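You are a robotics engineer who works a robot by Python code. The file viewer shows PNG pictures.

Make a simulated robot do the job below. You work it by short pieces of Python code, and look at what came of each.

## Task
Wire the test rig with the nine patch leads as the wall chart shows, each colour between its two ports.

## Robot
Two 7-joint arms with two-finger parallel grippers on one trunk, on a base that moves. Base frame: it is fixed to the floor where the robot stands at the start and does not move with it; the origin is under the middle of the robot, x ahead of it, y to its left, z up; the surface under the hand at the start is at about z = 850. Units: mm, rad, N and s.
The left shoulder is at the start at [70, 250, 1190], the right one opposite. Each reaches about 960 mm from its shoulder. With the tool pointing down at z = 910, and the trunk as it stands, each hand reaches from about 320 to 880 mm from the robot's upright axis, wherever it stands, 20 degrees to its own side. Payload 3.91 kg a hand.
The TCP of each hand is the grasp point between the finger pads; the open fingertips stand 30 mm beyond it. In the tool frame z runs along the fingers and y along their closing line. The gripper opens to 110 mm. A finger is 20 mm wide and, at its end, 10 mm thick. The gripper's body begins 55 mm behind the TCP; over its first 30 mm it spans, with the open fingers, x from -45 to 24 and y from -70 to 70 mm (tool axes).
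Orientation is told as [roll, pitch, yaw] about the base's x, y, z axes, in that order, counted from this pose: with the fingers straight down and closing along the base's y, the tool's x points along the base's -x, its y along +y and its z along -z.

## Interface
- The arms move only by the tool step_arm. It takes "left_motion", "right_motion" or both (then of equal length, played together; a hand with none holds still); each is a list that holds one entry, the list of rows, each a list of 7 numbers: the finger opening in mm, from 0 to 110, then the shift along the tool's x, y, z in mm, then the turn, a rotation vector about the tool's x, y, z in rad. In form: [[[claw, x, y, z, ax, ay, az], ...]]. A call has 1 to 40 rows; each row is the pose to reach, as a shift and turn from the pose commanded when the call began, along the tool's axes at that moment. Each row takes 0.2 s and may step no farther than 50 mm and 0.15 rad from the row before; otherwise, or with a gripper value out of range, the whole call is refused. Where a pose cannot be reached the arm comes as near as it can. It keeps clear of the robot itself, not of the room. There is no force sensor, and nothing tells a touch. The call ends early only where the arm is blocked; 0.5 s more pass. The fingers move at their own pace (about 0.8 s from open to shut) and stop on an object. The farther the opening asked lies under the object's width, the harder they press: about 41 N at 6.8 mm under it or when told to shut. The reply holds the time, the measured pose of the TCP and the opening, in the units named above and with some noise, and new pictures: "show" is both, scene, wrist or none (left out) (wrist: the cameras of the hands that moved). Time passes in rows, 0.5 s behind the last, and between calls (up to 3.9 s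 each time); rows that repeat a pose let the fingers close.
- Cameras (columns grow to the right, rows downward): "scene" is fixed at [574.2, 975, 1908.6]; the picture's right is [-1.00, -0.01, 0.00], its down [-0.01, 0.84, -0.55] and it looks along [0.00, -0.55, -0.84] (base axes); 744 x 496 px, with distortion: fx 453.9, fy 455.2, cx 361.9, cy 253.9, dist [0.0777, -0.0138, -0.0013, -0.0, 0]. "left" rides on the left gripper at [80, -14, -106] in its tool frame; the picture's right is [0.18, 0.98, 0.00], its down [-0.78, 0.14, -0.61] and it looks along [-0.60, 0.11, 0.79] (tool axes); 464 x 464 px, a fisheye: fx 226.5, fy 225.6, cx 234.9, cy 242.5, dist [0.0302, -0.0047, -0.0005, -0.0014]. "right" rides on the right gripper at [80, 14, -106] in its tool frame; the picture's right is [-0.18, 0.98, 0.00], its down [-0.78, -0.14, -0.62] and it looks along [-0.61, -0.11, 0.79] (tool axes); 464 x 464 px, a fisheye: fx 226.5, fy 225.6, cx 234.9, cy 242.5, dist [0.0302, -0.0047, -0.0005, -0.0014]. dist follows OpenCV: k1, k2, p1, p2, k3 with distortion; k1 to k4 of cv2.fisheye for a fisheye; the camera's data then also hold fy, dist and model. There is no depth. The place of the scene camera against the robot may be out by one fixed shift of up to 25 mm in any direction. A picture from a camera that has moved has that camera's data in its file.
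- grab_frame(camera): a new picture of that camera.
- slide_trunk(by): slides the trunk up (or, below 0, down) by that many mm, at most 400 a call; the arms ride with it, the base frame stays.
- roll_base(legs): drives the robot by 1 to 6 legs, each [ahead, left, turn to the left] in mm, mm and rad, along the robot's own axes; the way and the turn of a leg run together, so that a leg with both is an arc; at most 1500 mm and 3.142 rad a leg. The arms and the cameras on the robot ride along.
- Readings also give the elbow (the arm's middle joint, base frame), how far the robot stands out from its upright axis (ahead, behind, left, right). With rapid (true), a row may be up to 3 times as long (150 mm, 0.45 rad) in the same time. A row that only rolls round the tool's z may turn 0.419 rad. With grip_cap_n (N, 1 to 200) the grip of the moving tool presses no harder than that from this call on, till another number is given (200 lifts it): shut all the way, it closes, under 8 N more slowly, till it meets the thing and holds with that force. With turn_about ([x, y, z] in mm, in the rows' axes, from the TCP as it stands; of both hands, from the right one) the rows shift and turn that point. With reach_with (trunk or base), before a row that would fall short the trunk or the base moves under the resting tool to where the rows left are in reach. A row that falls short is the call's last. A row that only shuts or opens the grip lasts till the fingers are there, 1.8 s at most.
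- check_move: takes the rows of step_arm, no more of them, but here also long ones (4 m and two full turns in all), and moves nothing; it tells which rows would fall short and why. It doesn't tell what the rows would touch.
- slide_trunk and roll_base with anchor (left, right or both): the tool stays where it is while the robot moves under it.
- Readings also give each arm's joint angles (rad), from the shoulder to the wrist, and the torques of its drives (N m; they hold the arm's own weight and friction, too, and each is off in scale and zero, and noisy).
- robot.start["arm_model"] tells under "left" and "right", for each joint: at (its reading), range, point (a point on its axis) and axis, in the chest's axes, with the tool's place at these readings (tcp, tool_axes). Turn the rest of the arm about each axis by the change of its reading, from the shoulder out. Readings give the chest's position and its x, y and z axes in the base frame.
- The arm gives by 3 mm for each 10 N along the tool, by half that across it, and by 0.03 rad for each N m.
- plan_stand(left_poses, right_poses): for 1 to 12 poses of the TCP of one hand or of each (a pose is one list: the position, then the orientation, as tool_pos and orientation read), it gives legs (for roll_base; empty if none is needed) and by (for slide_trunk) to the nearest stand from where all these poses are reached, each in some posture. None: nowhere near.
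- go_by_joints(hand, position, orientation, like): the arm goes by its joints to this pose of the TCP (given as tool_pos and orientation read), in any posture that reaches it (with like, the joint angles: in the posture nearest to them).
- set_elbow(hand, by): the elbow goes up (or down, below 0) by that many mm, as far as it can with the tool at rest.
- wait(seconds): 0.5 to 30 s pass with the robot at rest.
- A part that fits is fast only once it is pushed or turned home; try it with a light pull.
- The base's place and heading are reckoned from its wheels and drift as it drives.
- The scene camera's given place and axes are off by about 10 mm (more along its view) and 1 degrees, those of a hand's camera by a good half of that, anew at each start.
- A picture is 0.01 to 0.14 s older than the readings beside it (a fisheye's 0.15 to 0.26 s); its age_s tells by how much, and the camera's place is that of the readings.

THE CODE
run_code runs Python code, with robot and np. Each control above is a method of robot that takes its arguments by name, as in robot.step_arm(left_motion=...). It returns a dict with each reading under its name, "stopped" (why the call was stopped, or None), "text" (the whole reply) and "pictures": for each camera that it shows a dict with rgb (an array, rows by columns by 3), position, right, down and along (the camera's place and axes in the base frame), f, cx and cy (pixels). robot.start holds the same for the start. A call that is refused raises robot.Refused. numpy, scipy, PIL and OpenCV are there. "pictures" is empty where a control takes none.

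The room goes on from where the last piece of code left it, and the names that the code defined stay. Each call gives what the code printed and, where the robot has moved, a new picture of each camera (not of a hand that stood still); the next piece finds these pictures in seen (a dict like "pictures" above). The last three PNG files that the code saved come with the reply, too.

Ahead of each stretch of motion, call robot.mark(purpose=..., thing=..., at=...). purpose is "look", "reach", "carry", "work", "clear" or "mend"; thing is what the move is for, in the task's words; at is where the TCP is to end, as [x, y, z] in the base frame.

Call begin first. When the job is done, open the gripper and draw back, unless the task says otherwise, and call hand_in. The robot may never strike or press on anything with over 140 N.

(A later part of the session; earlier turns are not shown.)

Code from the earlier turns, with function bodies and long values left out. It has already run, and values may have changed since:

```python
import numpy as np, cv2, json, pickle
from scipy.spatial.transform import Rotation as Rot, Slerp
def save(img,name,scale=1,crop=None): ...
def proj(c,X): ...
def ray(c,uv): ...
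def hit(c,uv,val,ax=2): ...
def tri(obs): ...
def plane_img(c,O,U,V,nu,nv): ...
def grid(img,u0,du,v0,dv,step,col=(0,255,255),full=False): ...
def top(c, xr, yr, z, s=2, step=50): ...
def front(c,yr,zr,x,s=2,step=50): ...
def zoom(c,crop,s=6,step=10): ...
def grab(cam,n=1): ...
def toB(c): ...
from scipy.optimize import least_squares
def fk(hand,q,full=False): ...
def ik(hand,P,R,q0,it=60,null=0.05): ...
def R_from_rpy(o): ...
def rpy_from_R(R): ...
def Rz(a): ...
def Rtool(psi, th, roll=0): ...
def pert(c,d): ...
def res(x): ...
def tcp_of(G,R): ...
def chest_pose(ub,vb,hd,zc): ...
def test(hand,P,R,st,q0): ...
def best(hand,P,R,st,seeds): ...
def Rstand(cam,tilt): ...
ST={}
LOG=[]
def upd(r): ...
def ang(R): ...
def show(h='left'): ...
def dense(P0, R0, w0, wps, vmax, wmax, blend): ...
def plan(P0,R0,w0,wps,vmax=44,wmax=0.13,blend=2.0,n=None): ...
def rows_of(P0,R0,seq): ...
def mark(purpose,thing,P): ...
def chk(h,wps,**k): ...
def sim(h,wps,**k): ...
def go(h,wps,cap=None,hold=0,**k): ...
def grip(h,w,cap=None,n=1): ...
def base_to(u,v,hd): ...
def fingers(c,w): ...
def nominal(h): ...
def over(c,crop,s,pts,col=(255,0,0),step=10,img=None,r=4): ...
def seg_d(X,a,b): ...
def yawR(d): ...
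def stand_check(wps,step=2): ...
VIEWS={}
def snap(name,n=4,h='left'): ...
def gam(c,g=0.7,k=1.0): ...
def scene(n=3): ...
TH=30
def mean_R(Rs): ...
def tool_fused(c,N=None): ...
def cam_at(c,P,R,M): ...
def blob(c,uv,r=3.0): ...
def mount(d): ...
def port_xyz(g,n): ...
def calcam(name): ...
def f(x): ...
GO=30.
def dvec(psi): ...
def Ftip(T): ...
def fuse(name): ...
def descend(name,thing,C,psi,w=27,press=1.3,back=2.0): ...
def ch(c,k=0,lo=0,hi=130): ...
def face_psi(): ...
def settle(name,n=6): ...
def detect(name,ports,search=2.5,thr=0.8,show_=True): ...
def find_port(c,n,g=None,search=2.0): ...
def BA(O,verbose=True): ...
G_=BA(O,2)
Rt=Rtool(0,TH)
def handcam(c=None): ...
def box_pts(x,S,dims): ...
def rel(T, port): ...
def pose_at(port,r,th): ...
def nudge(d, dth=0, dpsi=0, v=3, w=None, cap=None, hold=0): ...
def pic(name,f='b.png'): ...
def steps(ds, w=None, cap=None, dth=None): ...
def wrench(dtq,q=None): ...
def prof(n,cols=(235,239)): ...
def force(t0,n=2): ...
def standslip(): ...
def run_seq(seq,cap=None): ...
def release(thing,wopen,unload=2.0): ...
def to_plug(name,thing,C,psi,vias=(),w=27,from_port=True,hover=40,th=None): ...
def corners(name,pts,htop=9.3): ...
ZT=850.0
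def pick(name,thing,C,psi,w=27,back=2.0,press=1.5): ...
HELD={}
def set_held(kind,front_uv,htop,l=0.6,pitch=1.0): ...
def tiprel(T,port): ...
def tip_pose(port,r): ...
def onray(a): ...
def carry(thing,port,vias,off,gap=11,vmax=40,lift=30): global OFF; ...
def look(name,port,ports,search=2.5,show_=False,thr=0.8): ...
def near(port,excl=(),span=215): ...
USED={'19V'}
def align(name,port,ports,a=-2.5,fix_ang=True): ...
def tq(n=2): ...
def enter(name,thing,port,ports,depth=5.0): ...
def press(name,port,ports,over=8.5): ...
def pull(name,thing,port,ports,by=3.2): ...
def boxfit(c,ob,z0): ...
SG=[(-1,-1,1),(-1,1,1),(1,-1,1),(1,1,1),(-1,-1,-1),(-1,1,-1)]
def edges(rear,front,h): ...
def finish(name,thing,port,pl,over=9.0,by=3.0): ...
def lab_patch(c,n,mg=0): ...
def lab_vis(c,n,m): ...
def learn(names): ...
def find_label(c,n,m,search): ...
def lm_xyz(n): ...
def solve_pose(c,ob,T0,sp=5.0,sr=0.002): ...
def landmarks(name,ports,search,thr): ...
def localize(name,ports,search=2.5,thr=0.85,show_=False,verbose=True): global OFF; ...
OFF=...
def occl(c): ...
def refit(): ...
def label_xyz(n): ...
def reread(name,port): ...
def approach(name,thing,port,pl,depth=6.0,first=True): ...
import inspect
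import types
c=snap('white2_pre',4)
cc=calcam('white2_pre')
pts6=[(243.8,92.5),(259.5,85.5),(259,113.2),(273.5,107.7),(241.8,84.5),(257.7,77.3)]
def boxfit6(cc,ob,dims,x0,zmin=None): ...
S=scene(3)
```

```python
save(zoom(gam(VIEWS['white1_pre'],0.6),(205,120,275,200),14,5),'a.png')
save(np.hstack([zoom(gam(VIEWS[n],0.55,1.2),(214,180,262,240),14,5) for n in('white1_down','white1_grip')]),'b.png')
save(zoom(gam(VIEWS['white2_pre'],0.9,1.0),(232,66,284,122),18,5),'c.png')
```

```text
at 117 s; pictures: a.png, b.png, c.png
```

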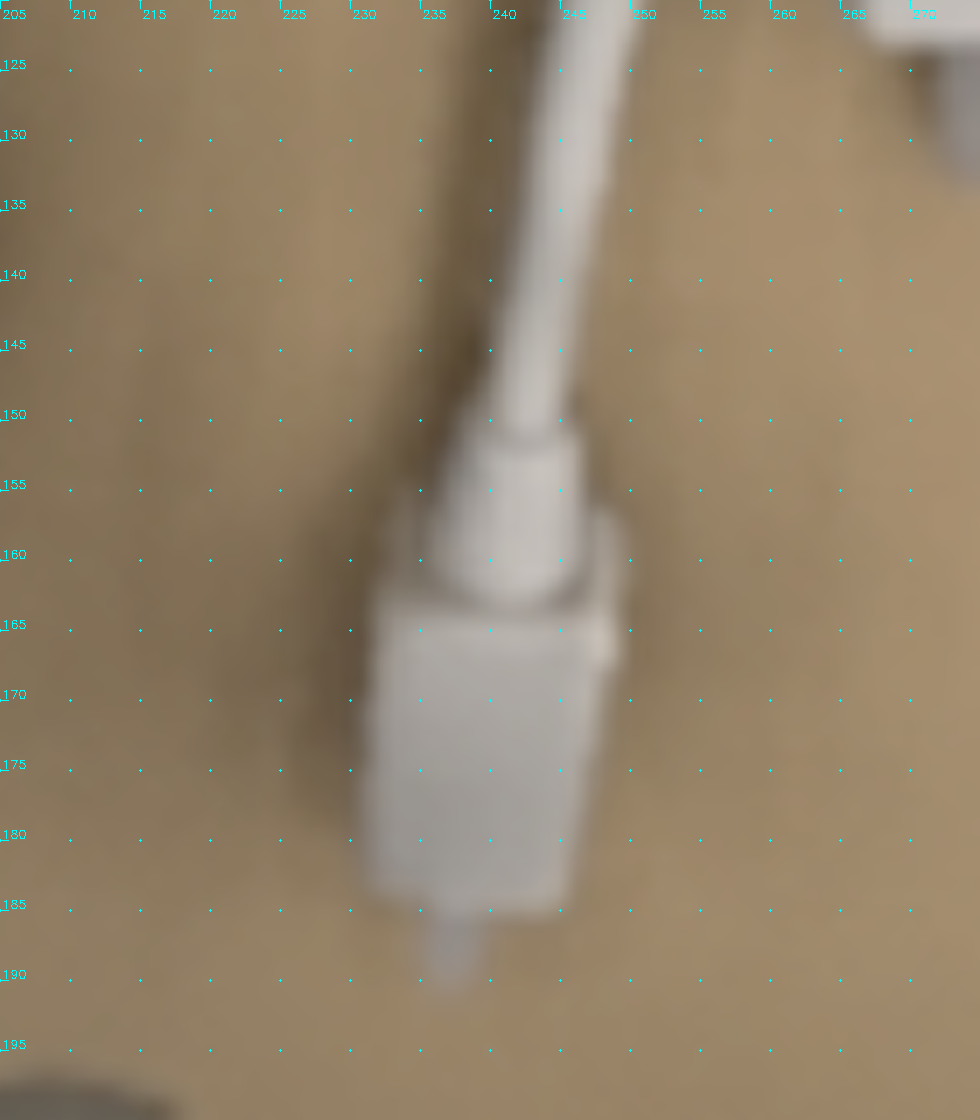

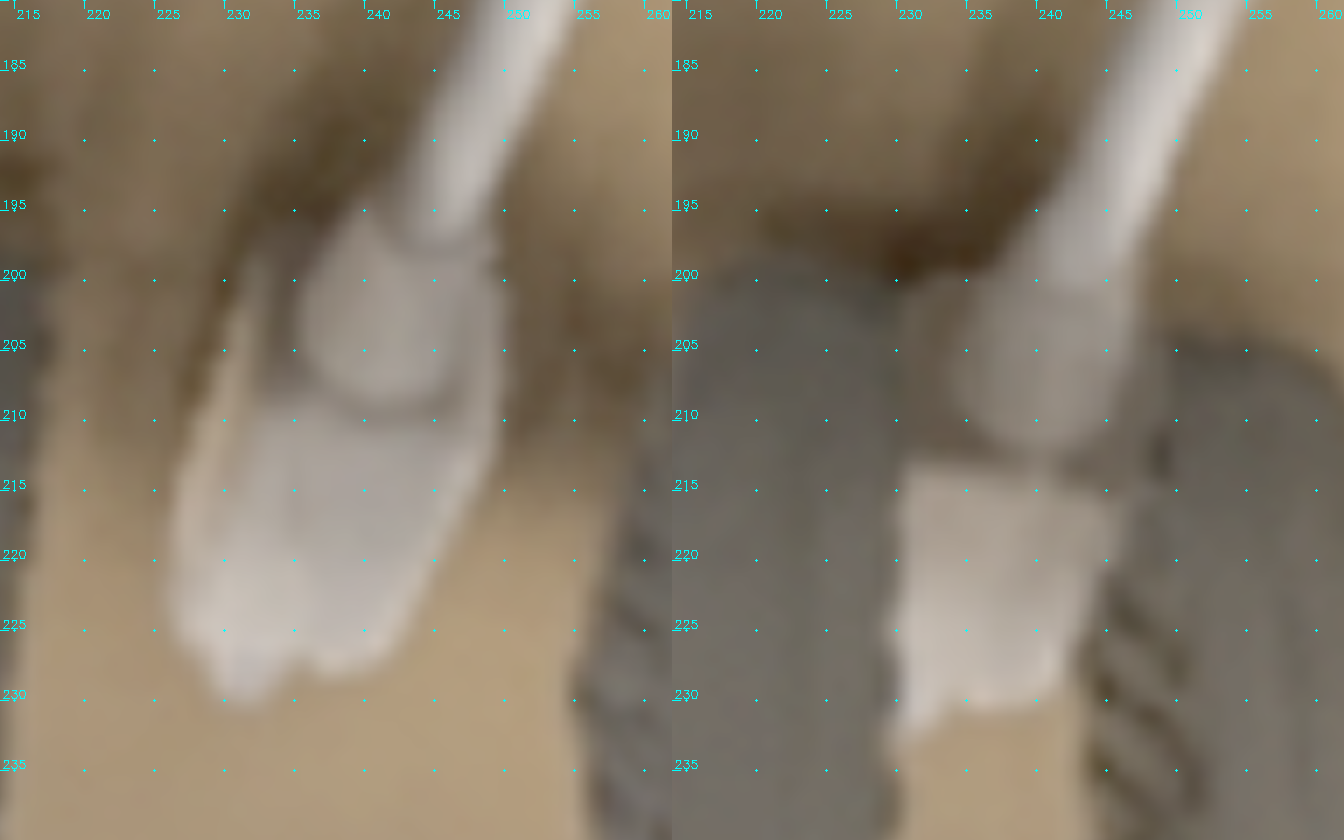

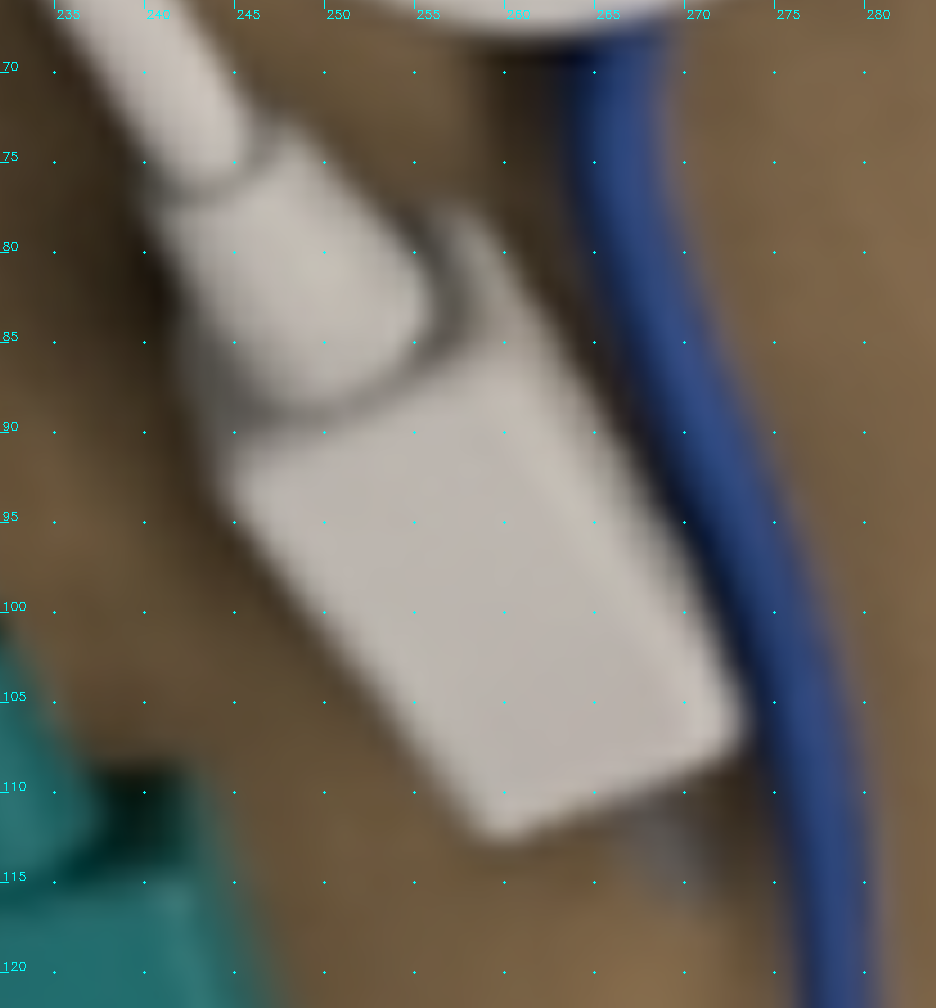

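```python
x1=boxfit(calcam('white1_pre'),list(zip(SG,[(232,163.3),(248.7,164.5),(231.2,184),(245.3,185.3),(233,154.5),(249,156.5)])),ZT)
ob=list(zip(SG+[(1,1,-1)],[(243.9,92.5),(258.8,86),(259,113.2),(272.3,108.3),(241.8,84.5),(258,77.2),(273.5,104.5)]))
for dims in (x1[3:6],[26,12,10],[24,12,10],[24,11.5,10]):
    dims=np.array(dims,float)
    P,R=boxfit6(cc,ob[:6],dims,[428,705,856,np.radians(147),0,0])
    # with contact
    def f(x):
        R=Rot.from_euler('ZYX',x[3:6]).as_matrix(); cs=np.array([x[:3]+R@(np.array([i,j,k])*dims/2) for i in(-1,1) for j in(-1,1) for k in(-1,1)])
        return np.r_[np.concatenate([proj(cc,x[:3]+R@(np.array(s)*dims/2))[0]-uv for s,uv in ob[:6]])/0.4,(cs[:,2].min()-ZT-0.5)/0.3]
    s=least_squares(f,[428,705,857,np.radians(150),0.2,0]); print('   contact',s.x[:3].round(1),np.degrees(s.x[3:]).round(1),(s.fun[:-1]*0.4).round(1))
print(cc['position'])
```

```text
box [366.42 743.7    2.11  25.62  11.91   8.62] psi 121.2 res 0.25
[25.62462605 11.90791216  8.61544106] P [426.1 709.3 850.6] ypr [155.4  15.2  -2.4] res 0.88 zmin -7.1
   contact [429.  705.8 858.5] [154.9  17.9  -1.8] [-1.2  0.1  1.1  0.  -0.7  0.3  1.3  0.  -0.5 -0.5 -0.1  0.2]
[26. 12. 10.] P [423.9 712.  844.4] ypr [155.7  14.   -2.9] res 0.78 zmin -13.9
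   contact [429.4 705.3 859.2] [154.7  18.9  -1.9] [-1.2  0.8  1.3  0.6 -0.6  0.9  1.7  0.6 -0.9 -1.5 -0.3 -0.9]
[24. 12. 10.] P [425.8 709.8 849.3] ypr [156.8  11.1  -2.3] res 0.64 zmin -8.1
   contact [429.  705.8 858.1] [156.4  13.9  -1.3] [-1.2  0.5  0.9  0.1 -0.7  0.7  1.4  0.2 -0.3 -0.9 -0.1 -0.3]
[24.  11.5 10. ] P [426.7 708.7 851.7] ypr [156.3  12.1  -2.8] res 0.73 zmin -6.0
   contact [429.2 705.7 858.3] [156.   14.2  -2.2] [-0.7  0.4  0.7  0.2 -0.5  0.6  1.1  0.2 -0.  -1.  -0.5 -0.2]
[ 483.209347    641.03562643 1002.56068542]
at 117 s; pictures: none, as the robot has not moved
```

```python
def fitc(cc,ob,dims,x0,free=False,gapz=0.3):
    dims=np.array(dims,float)
    def f(x):
        d=x[6:9] if free else dims
        R=Rot.from_euler('ZYX',x[3:6]).as_matrix(); cs=np.array([x[:3]+R@(np.array([i,j,k])*d/2) for i in(-1,1) for j in(-1,1) for k in(-1,1)])
        return np.r_[np.concatenate([proj(cc,x[:3]+R@(np.array(s)*d/2))[0]-uv for s,uv in ob])/0.4,(cs[:,2].min()-ZT-gapz)/0.3]
    s=least_squares(f,list(x0)+(list(dims) if free else [])); print(dims,s.x[:3].round(1),np.degrees(s.x[3:6]).round(1),s.x[6:].round(1),'rms %.2f'%np.sqrt(np.mean((s.fun[:-1]*0.4)**2))); return s.x
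x0=[428,705,857,np.radians(150),0.2,0]
for d in ([26,12,9],[26,9,12],[26,10,12],[26,10,10],[26,11,9]): fitc(cc,ob,d,x0)
fitc(cc,ob,[26,12,9],x0,True)
fitc(calcam('white1_pre'),list(zip(SG,[(232,163.3),(248.7,164.5),(231.2,184),(245.3,185.3),(233,154.5),(249,156.5)])),[26,12,9],[366,743,855,2.11,0,0],True)
print([ (l.get('left_opening') or [k for k in l.keys()]) for l in LOG[-1:]])
# scene-camera pixels of the plug
save(zoom(gam(S),tuple(int(q) for q in np.r_[proj(S,[[428,705,858]])[0]-22,proj(S,[[428,705,858]])[0]+22]),20,5),'a.png')
```

```text
[26. 12.  9.] [427.9 706.7 857.2] [155.6  12.9   0. ] [] rms 1.25
[26.  9. 12.] [428.2 706.  858.1] [156.4   9.9  -1.1] [] rms 2.19
[26. 10. 12.] [428.2 706.2 857.9] [156.3   9.7  -1.3] [] rms 1.99
[26. 10. 10.] [428.1 706.2 857.8] [155.9  12.6  -0.1] [] rms 1.53
[26. 11.  9.] [428.  706.5 857.5] [155.6  13.3   0. ] [] rms 1.20
[26. 12.  9.] [428.1 706.3 858.1] [153.8  19.7  -0.4] [28.5 11.1  6.3] rms 0.96
[26. 12.  9.] [367.2 742.4 856. ] [121.1   7.2  -0.3] [30.2 11.7  7.5] rms 0.14
[['stopped', 'text', 'clock', 'left_tool_pos', 'left_orientation', 'left_gripper_width', 'left_joint angles', 'left_joint torques', 'left_elbow', 'right_tool_pos', 'right_orientation', 'right_gripper_width', 'right_joint angles', 'right_joint torques', 'right_elbow', 'trunk travel left (down, up)', 'robot x, y, heading', 'stands out', 'chest position', 'chest axes']]
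at 117 s; pictures: a.png
```

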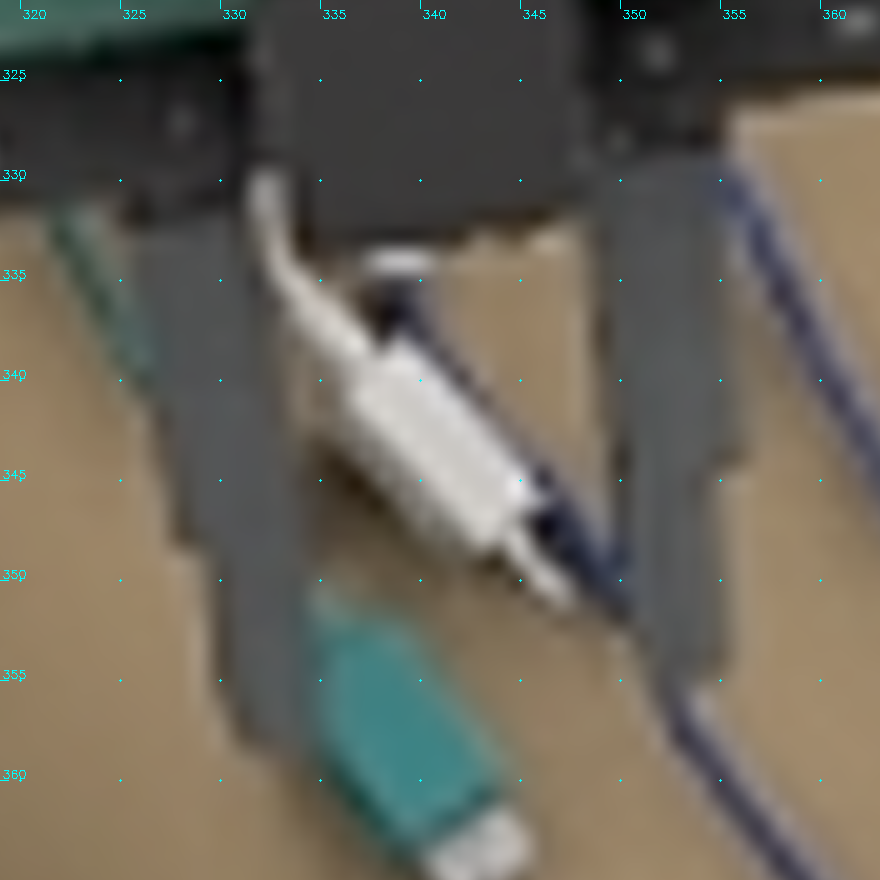

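```python
for psi,th in ((155,17),(150,17),(145,17),(140,17)):
    Rg=Rtool(psi,th); F=np.array([430,705.5,858.])
    print(psi,th); sim('left',[(tcp_of(F+[0,0,42],Rg),Rg,24),(tcp_of(F,Rg),Rg,24)])
    print('  cam',(tcp_of(F,Rg)+Rg@np.array([80,-14,-106])).round(0))
print(ST['left'])
```

```text
155 17
sim rows 9 q end [ 0.48  0.79 -0.58  1.42  0.8  -1.8   2.82] min margin 0.11 err 0.0
  cam [541. 669. 965.]
150 17
sim rows 8 q end [ 0.48  0.8  -0.6   1.44  0.8  -1.78  2.76] min margin 0.11 err 0.0
  cam [538. 659. 965.]
145 17
sim rows 7 q end [ 0.48  0.81 -0.62  1.46  0.79 -1.77  2.69] min margin 0.11 err 0.0
  cam [533. 650. 965.]
140 17
sim rows 7 q end [ 0.48  0.83 -0.65  1.48  0.79 -1.75  2.63] min margin 0.11 err 0.0
  cam [528. 641. 965.]
{'P': array([412.69872683, 738.83268175, 951.19330708]), 'R': array([[ 0.40804452, -0.88172599, -0.23676772],
       [-0.76616385, -0.47175012,  0.4363998 ],
       [-0.49648024,  0.00333232, -0.86804163]]), 'w': 33.9, 'q': array([ 0.476,  0.925, -0.649,  1.655,  0.62 , -1.908,  2.283]), 'tq': array([14.37, 14.85,  8.5 ,  5.06, -0.38, -0.27,  0.18]), 'el': array([  98.26739225,  742.61537799, 1134.1       ])}
at 117 s; pictures: none, as the robot has not moved
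```

```python
Rg=Rtool(154,17); F=np.array([430.5,705.2,858.])
mark('reach','white lead, second plug',tcp_of(F,Rg))
go('left',[(tcp_of(F+[0,0,45],Rg),Rg,24),(tcp_of(F+[0,0,27],Rg),Rg,24,16)]); show()
c=settle('white2_pre2',5); fuse('white2_pre2')
save(zoom(gam(c,0.6),(195,120,285,230),11,10),'b.png'); save(gam(c,0.6)['rgb'],'a.png',2)
```

```text
left t 119.5 P [438.8 701.  913.1] G [430.8 704.9 884.5] psi,th,roll [153.91  17.36   0.05] w 24.2 q [ 0.44  0.74 -0.43  1.48  0.71 -1.92  2.76] el [ 121.  699. 1084.] chest z 1349.0
at 120 s; pictures: scene, left, b.png, a.png
```

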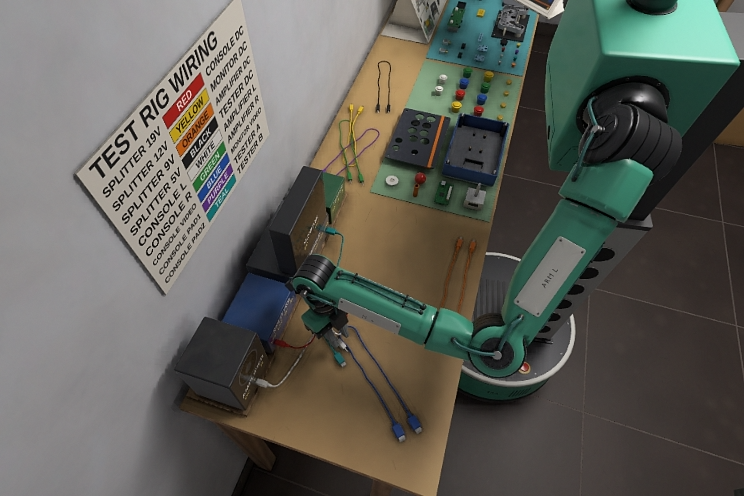

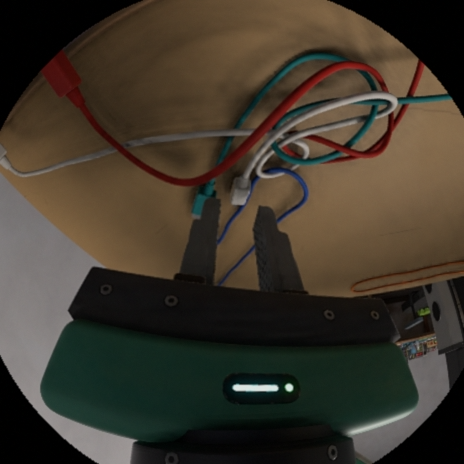

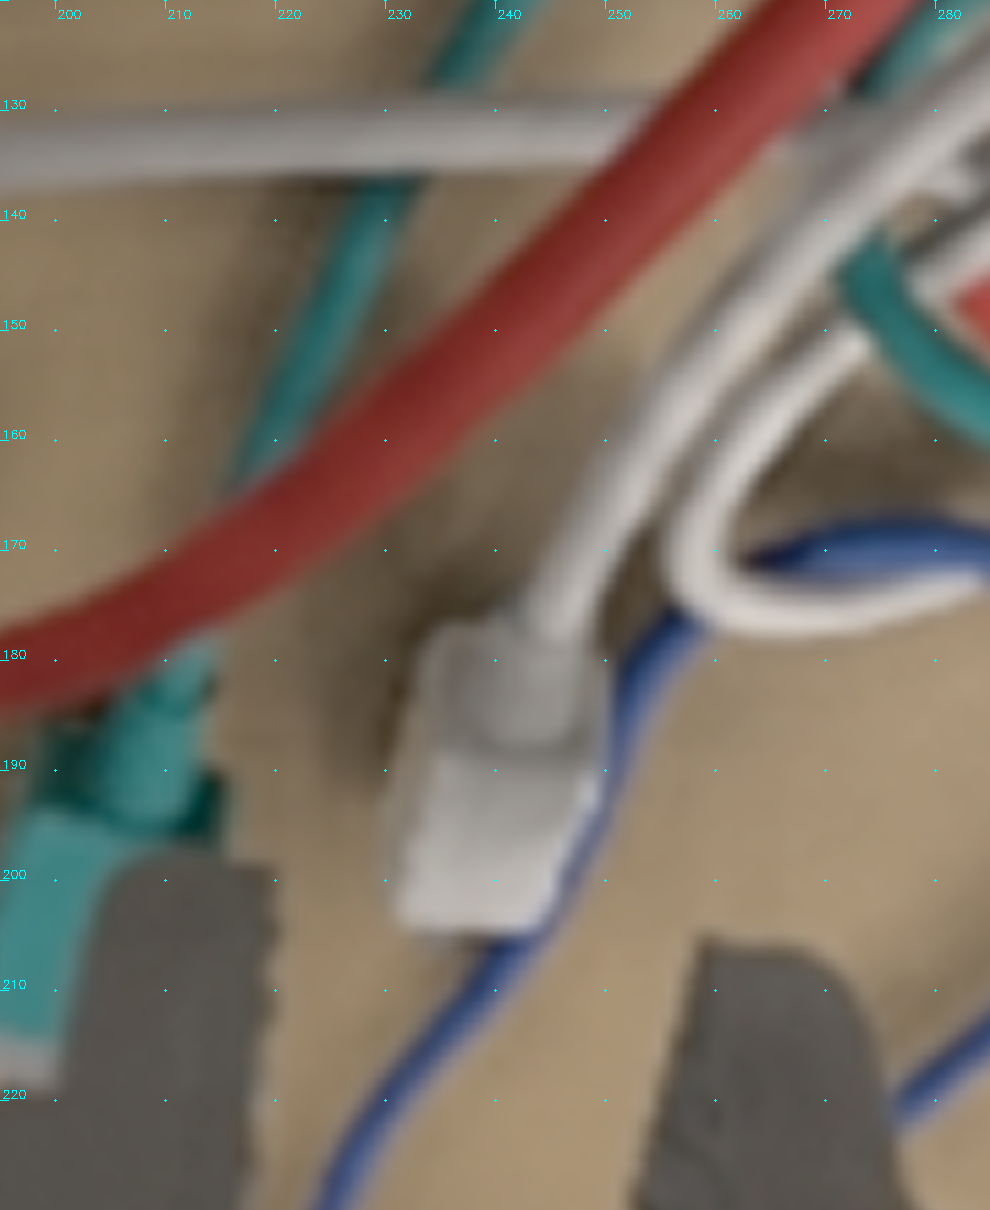

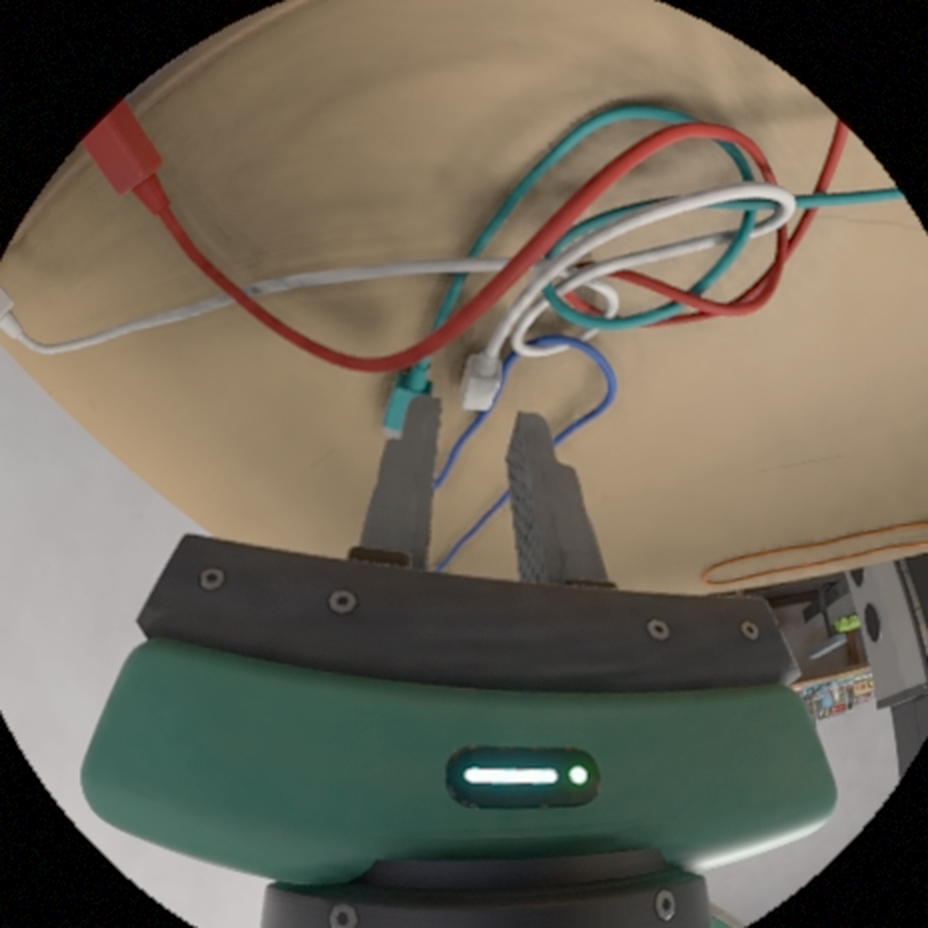

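```python
c1=calcam('white2_pre'); c2=calcam('white2_pre2')
ob1=ob[:6]; ob2=list(zip(SG,[(234.3,189.3),(249,190.5),(231.8,204.5),(244.5,205),(234,177),(250.3,178.5)]))
def fit2(obs,dims,x0,free=False):
    dims=np.array(dims,float)
    def f(x):
        d=x[6:9] if free else dims; R=Rot.from_euler('ZYX',x[3:6]).as_matrix()
        return np.concatenate([proj(c_,x[:3]+R@(np.array(s)*d/2))[0]-uv for c_,o in obs for s,uv in o])
    s=least_squares(f,list(x0)+(list(dims) if free else [])); print(s.x[:3].round(1),np.degrees(s.x[3:6]).round(1),s.x[6:].round(1),'rms %.2f'%np.sqrt(np.mean(s.fun**2))); return s.x
fit2([(c1,ob1),(c2,ob2)],[26,12,10],x0); xw=fit2([(c1,ob1),(c2,ob2)],[26,12,10],x0,True)
# blue cable: points in view 2, matched along the traced line in view 1
bl1=np.array([(268,58),(265.5,70),(266,80),(270,90),(274,100),(277.5,110),(278.5,120),(278.5,135),(280.5,150),(282.5,160)],float)
t=np.linspace(0,len(bl1)-1,400); B1=np.c_[np.interp(t,range(len(bl1)),bl1[:,0]),np.interp(t,range(len(bl1)),bl1[:,1])]
Rp=Rz(np.radians(155))
for uv in [(257,177),(252.5,183),(250.5,190),(248,198),(243,205.5),(237,212),(230,220)]:
    zs=np.arange(848,875,0.25); X=np.array([hit(c2,[uv],z)[0] for z in zs]); p=proj(c1,X)
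    d=np.linalg.norm(p[:,None]-B1[None],axis=2).min(1); i=d.argmin(); print(uv,X[i].round(1),'d %.2f'%d[i],'rel plug',(Rp.T@(X[i]-xw[:3])).round(1), 'sens',round(float(d[min(i+8,len(d)-1)]),2))
save(zoom(gam(VIEWS['white2_pre2'],0.6),(190,40,430,230),5,0),'a.png')
```

```text
[429.8 704.6 860.4] [155.6  20.   -3.1] [] rms 0.98
[430.7 704.  861.9] [156.5  14.   -2.9] [22.3 10.8  9.9] rms 0.51
(257, 177) [437.  689.4 855.5] d 0.05 rel plug [-11.9  10.6  -6.4] sens 1.5
(252.5, 183) [432.3 693.9 855.8] d 0.06 rel plug [-5.7  8.5 -6.2] sens 1.18
(250.5, 190) [426.5 696.9 856.8] d 0.06 rel plug [ 0.8  8.2 -5.2] sens 1.06
(248, 198) [419.2 700.7 857.5] d 0.09 rel plug [ 9.   7.9 -4.4] sens 1.01
(243, 205.5) [408.1 707.8 853.8] d 0.10 rel plug [22.2  6.1 -8.2] sens 1.09
(237, 212) [399.  715.8 851.5] d 0.09 rel plug [ 33.8   2.7 -10.4] sens 1.07
(230, 220) [389.3 725.5 851. ] d 0.03 rel plug [ 46.6  -1.9 -10.9] sens 1.05
at 120 s; pictures: a.png
```

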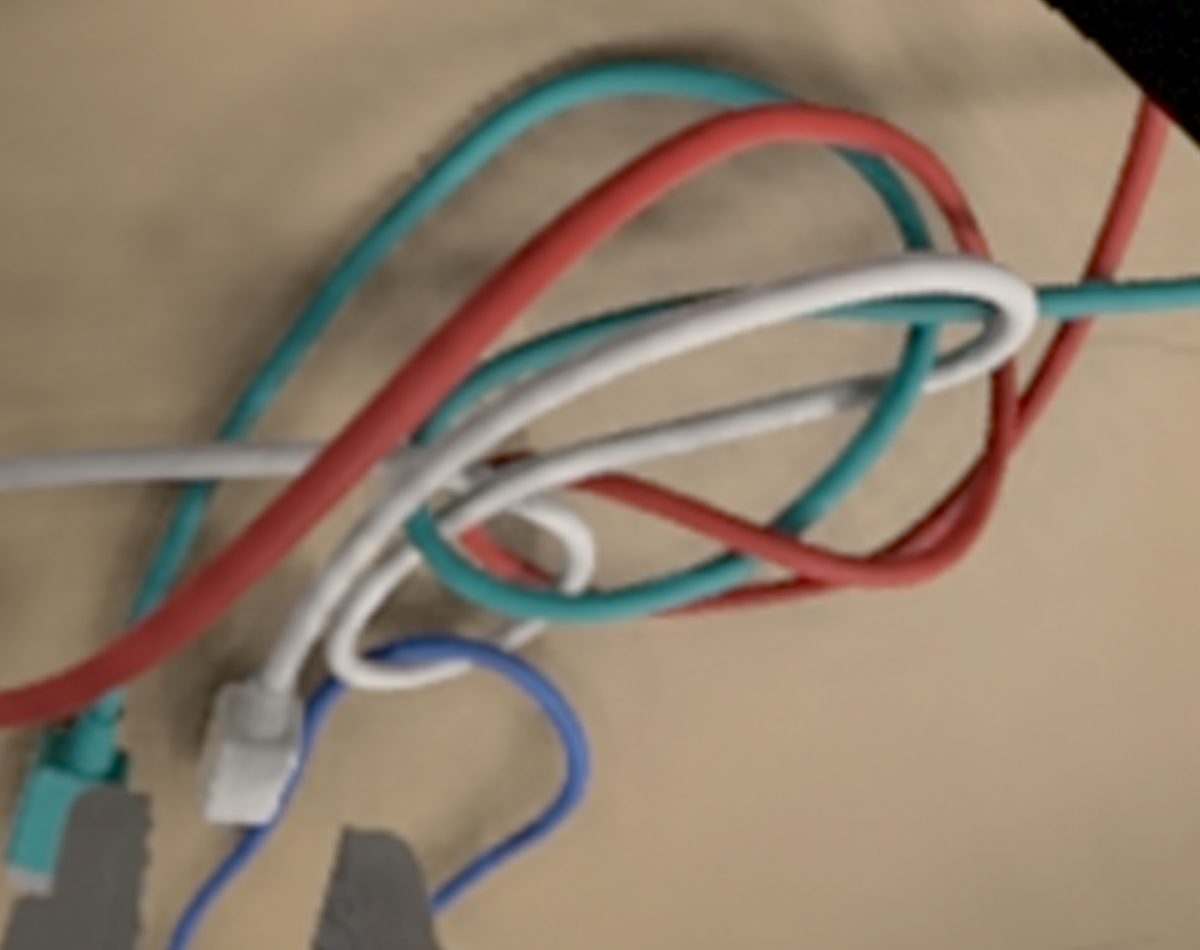

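```python
Rg=Rtool(155.5,15); F=np.array([431.6,703.8,860.3])
mark('reach','white lead, second plug',tcp_of(F,Rg))
go('left',[(tcp_of(F+[0,0,12],Rg),Rg,23,12),(tcp_of(F,Rg),Rg,23,7)]); show()
c=snap('white2_down',5); T=tool_fused(c); print(Ftip(T).round(2),ang(T[1]))
save(np.hstack([zoom(gam(VIEWS[n],0.55,1.2),(210,180,266,240),12,5) for n in('white2_down','white1_down')]),'a.png')
```

```text
left t 121.4 P [439.6 700.3 890.2] G [432.5 703.5 861.2] psi,th,roll [155.7   14.95  -0.11] w 23.5 q [ 0.41  0.73 -0.44  1.45  0.72 -1.84  2.78] el [ 112.  696. 1076.] chest z 1351.0
[432.61 703.52 860.18] [155.71  15.01  -0.09]
at 121 s; pictures: scene, left, a.png
```

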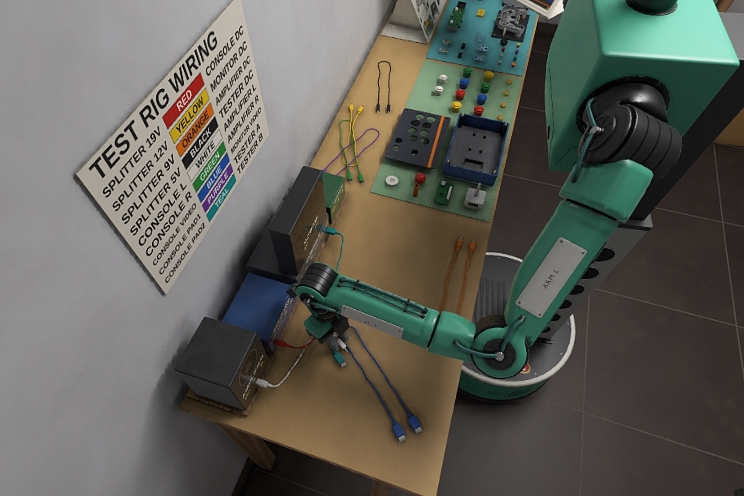

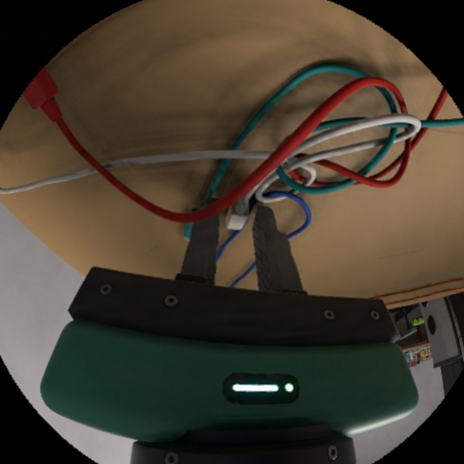

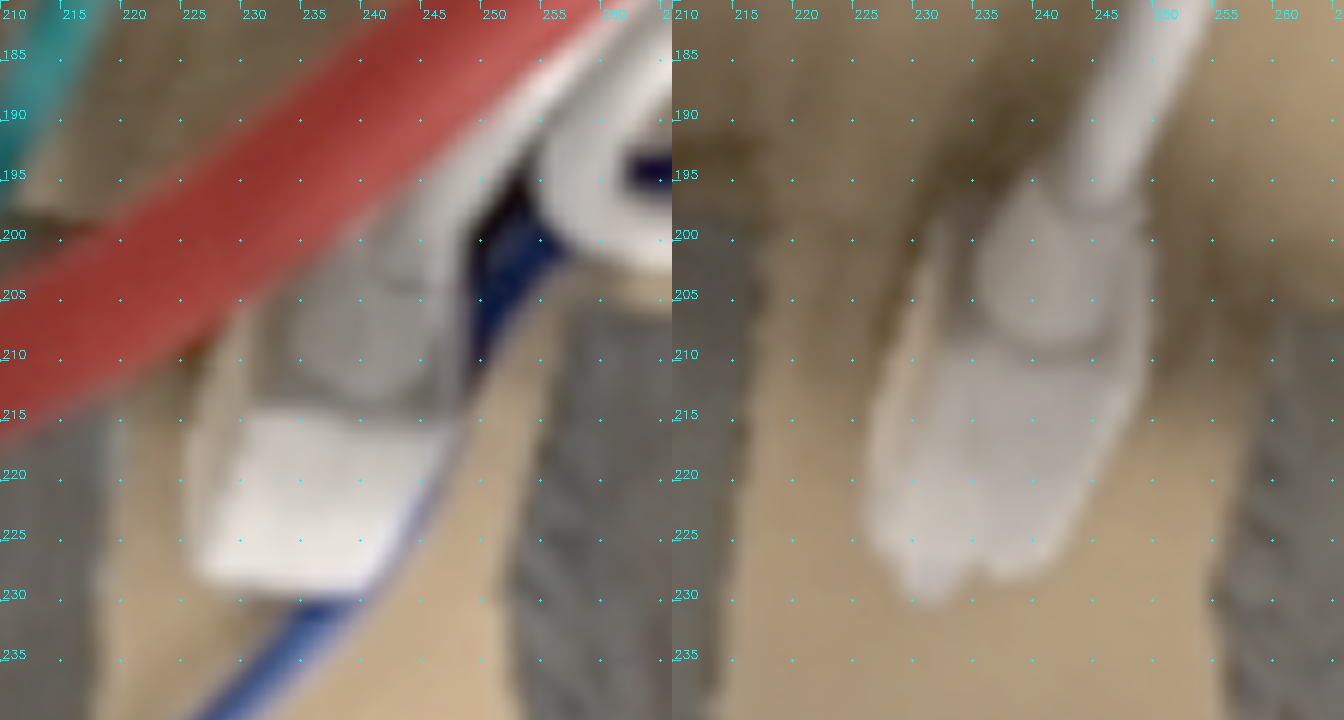

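```python
fuse('white2_down'); c3=calcam('white2_down')
ob3=list(zip(SG[:4],[(230.7,214),(247.3,215.7),(227.3,228.5),(240.7,230.2)]))+[((1,-1,-1),(225.5,219))]
xw=fit2([(c1,ob1),(c2,ob2),(c3,ob3[:4])],[26,12,10],x0); fit2([(c1,ob1),(c2,ob2),(c3,ob3[:4])],[26,12,10],x0,True)
fit2([(c2,ob2),(c3,ob3[:4])],[26,12,10],x0);fit2([(c2,ob2),(c3,ob3[:4])],[25,11.5,10],x0);fit2([(c3,ob3[:4])],[26,12,10],x0)
edges((236,214.6),(236,229.7),3.5); edges((236,213.7),(236,231),3.5)
print([ (k,l['left_gripper_width']) for k,l in enumerate(LOG) if l['left_gripper_width']<15][-5:])
```

```text
[429.3 704.7 859.3] [156.1  19.6  -3. ] [] rms 1.08
[430.2 704.3 860.8] [156.3  15.9  -2.9] [23.3 10.7  9.2] rms 0.68
[420.6 707.1 850.3] [157.   17.1  -3.1] [] rms 0.52
[422.5 706.4 852.4] [156.9  16.6  -3. ] [] rms 0.50
[414.  708.7 844.1] [156.3  15.4  -2. ] [] rms 0.23
rear a -5.8 front a 16.8 L 22.6
rear a -7.0 front a 19.1 L 26.0
[(78, 10.8), (79, 10.8), (80, 10.8), (81, 10.8), (82, 10.8)]
at 121 s; pictures: none, as the robot has not moved
```

```python
grip('left',0); c=settle('white2_grip',6); T=fuse('white2_grip'); print('grip',Ftip(T).round(2),ang(T[1]),'w',ST['left']['w'])
save(np.hstack([zoom(gam(VIEWS[n],0.55,1.2),(214,185,262,240),14,5) for n in('white2_grip','white1_grip')]),'a.png')
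```

```text
grip [431.82 704.43 859.53] [155.65  14.77   0.3 ] w 10.9
at 123 s; pictures: scene, left, a.png
```

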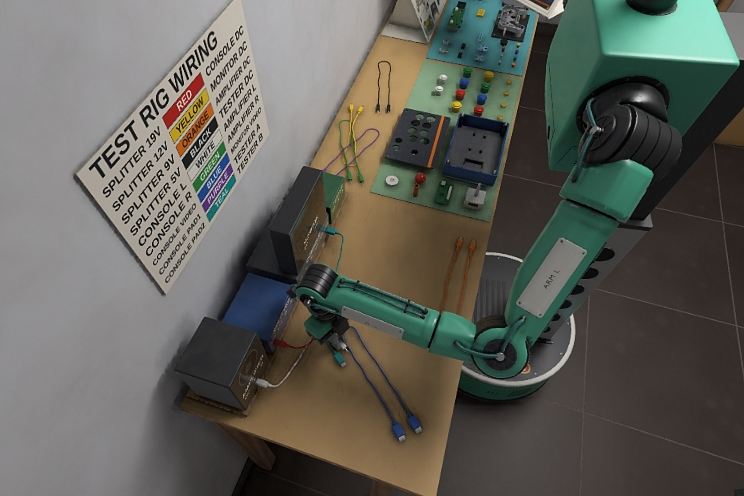

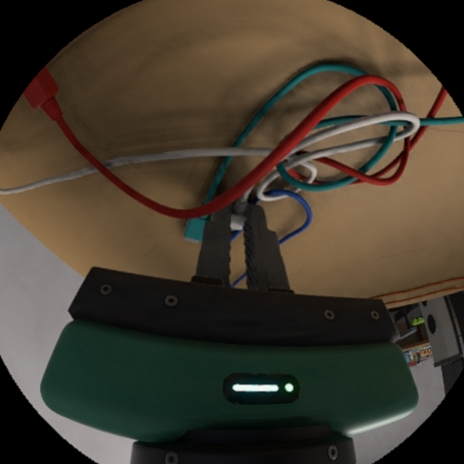

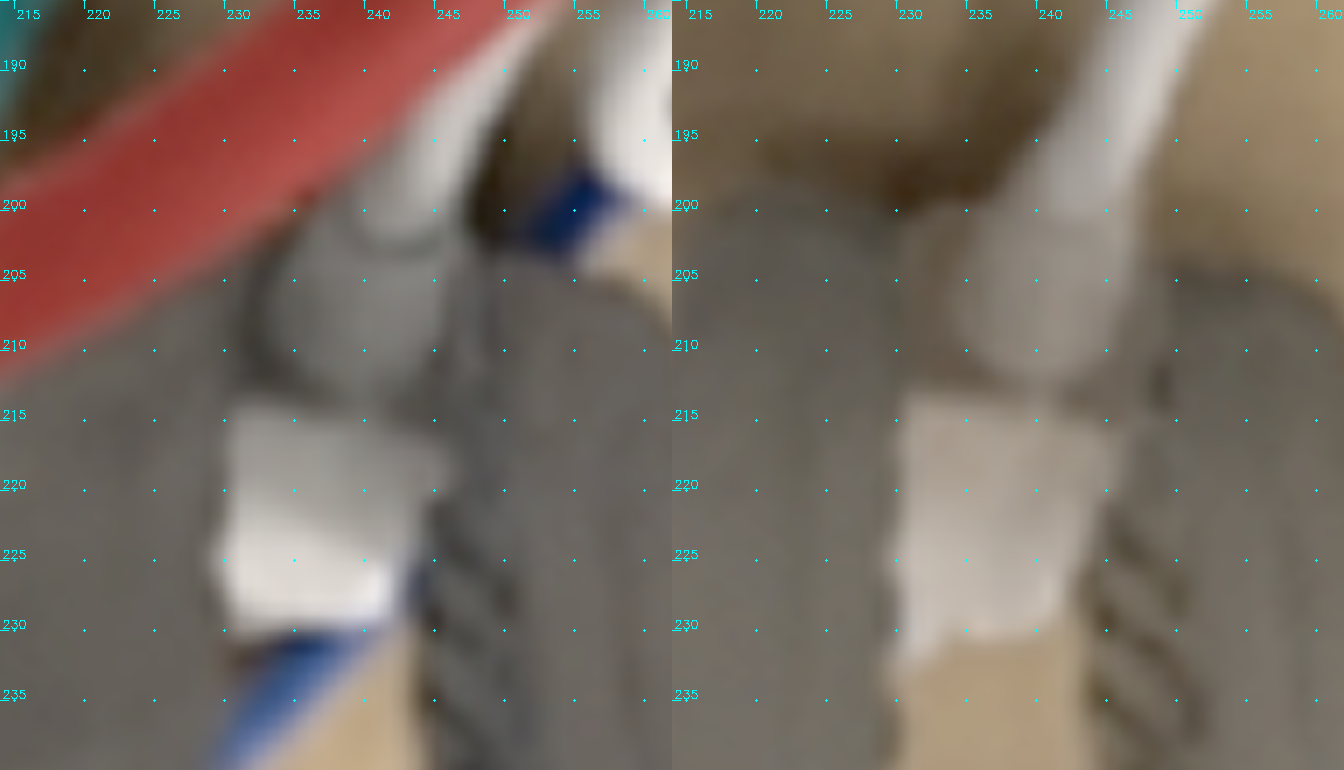

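```python
T=G_['T'].get('white2_grip',tool_fused(VIEWS['white2_grip']))
for x,d in ((xw,[26,12,10]),([430.2,704.3,860.8,*np.radians([156.3,15.9,-2.9])],[23.3,10.7,9.2])):
    R=Rot.from_euler('ZYX',x[3:6]).as_matrix(); X=np.array(x[:3])+R@np.array([d[0]/2,0,d[2]/2]); print((Rt@(T[1].T@(X-Ftip(T)))).round(1))
set_held('RCA',(236,230.2),3.6,pitch=4.0)
print(USED, port_xyz(G_,'conL'))
th=HELD['th']; s=ST['left']
wps=[(s['P']+[0,0,30],s['R'],0,20)]+[(tcp_of(f,Rtool(p,t)),Rtool(p,t),0) for f,p,t in [((420,690,925),125,18),((415,640,935),70,26),((455,580,935),20,32)]]
sim('left',wps)
```

```text
[15.7  1.1  4.4]
[12.7  1.2  6. ]
shoulder a 17.5 tip [29.97  0.6  -2.67] slope 0.40
{'PAD2', '19V', 'conDC', 'ampL'} [582.06653778 556.77868825 885.20075858]
sim rows 22 q end [ 0.65  1.13 -1.17  2.09  0.48 -1.16  1.3 ] min margin 0.11 err 0.0
at 123 s; pictures: none, as the robot has not moved
```

```python
set_held('RCA',(236,230.2),4.1,pitch=4.0)
thing='white lead, second plug'; port='conL'
carry(thing,port,[((425,680,925),115),((425,620,932),60),((465,572,930),15)],(3,-2,0),gap=12)
pl=near(port); look('white2_a',port,pl,5,True); pic('white2_a')
```

```text
shoulder a 16.4 tip [28.93  0.6  -2.17] slope 0.40
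sim rows 29 q end [ 0.75  1.   -1.28  1.81  0.58 -0.86  0.91] min margin 0.02 err 0.0
left t 129.2 P [520.  557.6 914.6] G [536.8 557.9 889.8] psi,th,roll [ 0.59 34.21  0.19] w 10.9 q [ 0.71  1.   -1.22  1.83  0.56 -0.88  0.9 ] el [ 123.  760. 1175.] chest z 1348.0
white2_a n 15 median 0.05 max 0.08 [] OFF [ 3.3 -2.2 -0.6] drot [ 0.0011 -0.      0.0009]
  tip [-12.69  -0.71   3.87] off ray [-0.71 -1.2 ] ang [ 0.25 34.26  0.24] w 10.9
at 130 s; pictures: scene, left, ports.png, b.png
```

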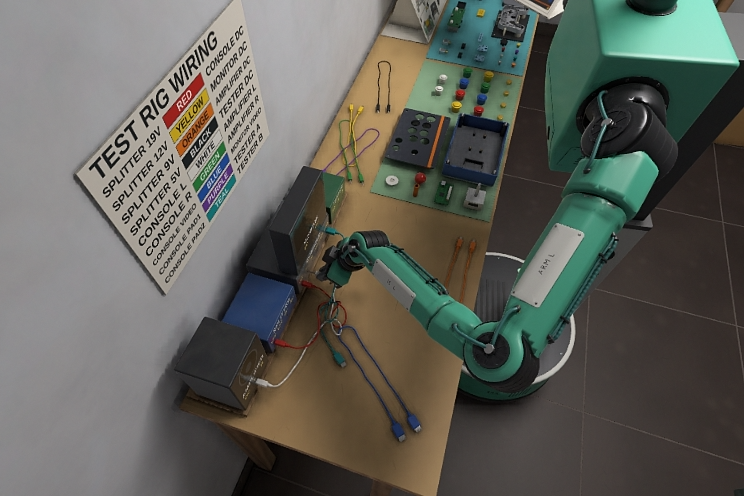

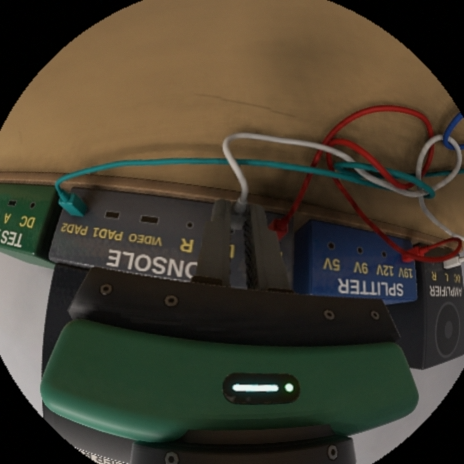

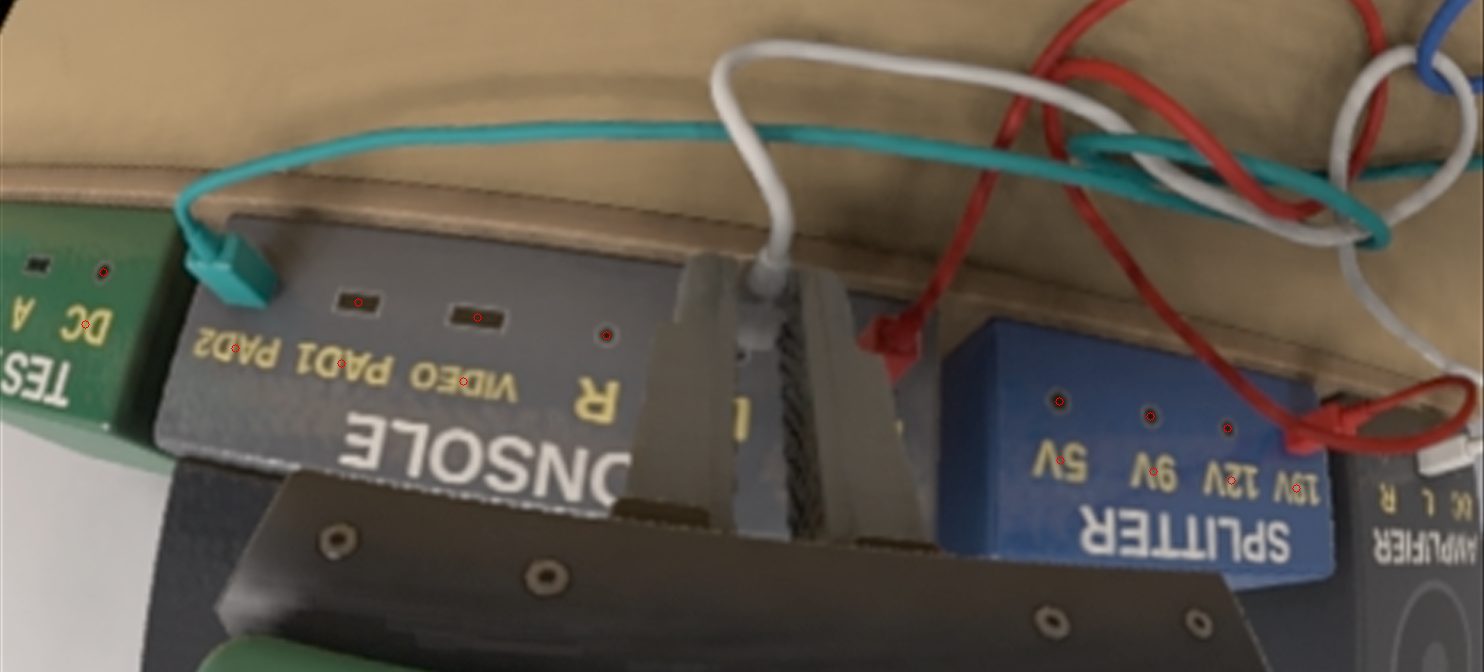

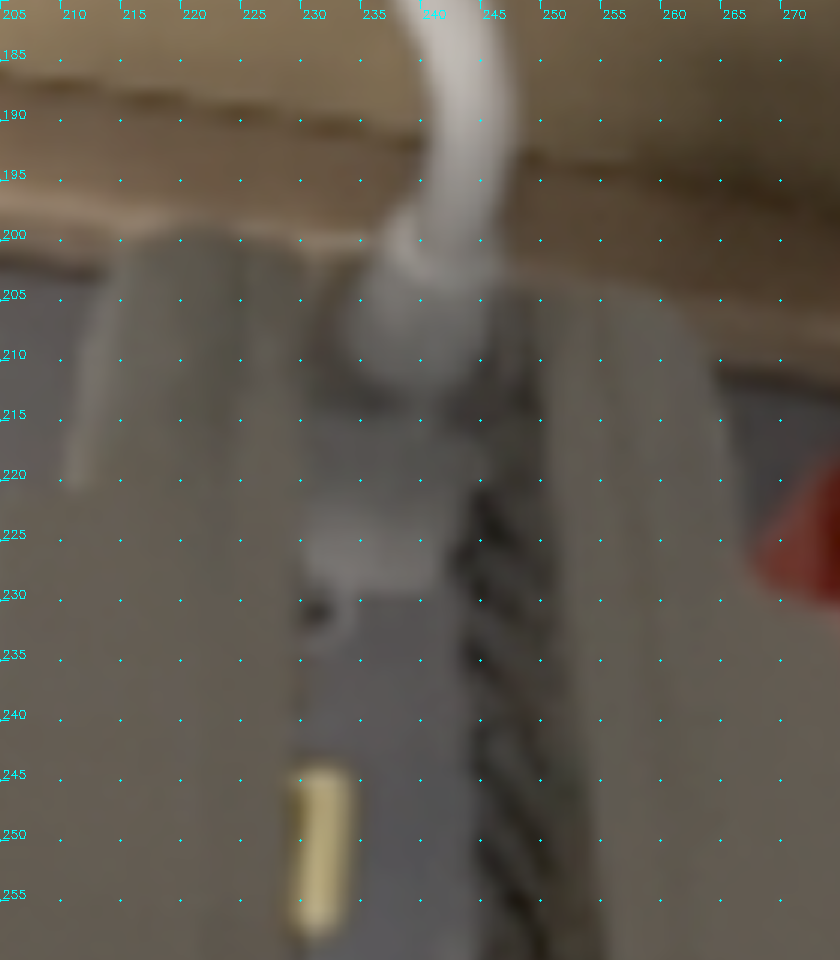

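```python
def colprof(name,c0=234,c1=239,r0=208,r1=236):
    g=VIEWS[name]['rgb'].astype(float).mean(2)[r0:r1,c0:c1].mean(1); return g
for n in ('white2_grip','white2_a','white1_grip','white1_a'):
    g=colprof(n); d=np.diff(g); print(n,np.round(g).astype(int))
    for lo,hi,sg in((2,10,1),(18,26,-1)):
        k=lo+np.argmax(sg*d[lo:hi]); w=np.clip(sg*d[k-2:k+3],0,None); print('   edge %.2f'%(208.5+(np.arange(k-2,k+3)*w).sum()/w.sum()))
hc=handcam(); print(proj(hc,[Rt@(HELD['tip']-[0,0,30])]))
save(np.hstack([zoom(gam(VIEWS[n],0.5,1.5),(220,195,255,240),18,5) for n in('white2_a','white1_a')]),'a.png')
```

```text
white2_grip [ 32  32  31  28  25  24  32  48  62  68  71  74  77  82  92 106 121 129 133 136 135 109  51  23  31  42  52  62]
   edge 214.92
   edge 229.50
white2_a [48 46 42 38 30 25 27 33 38 39 39 40 42 44 46 50 55 60 62 65 65 59 46 45 44 42 41 41]
   edge 214.93
   edge 229.34
white1_grip [ 43  42  40  36  32  40  55  69  75  77  78  79  82  83  86  89  93  96  98  99 101 103  98  79  72  72  73  73]
   edge 213.92
   edge 230.58
white1_a [59 54 47 36 30 32 38 42 42 42 41 41 41 41 42 44 48 51 53 55 57 53 40 26 22 22 22 22]
   edge 213.69
   edge 230.02
[[231.62532845 229.27970218]]
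at 130 s; pictures: a.png
```

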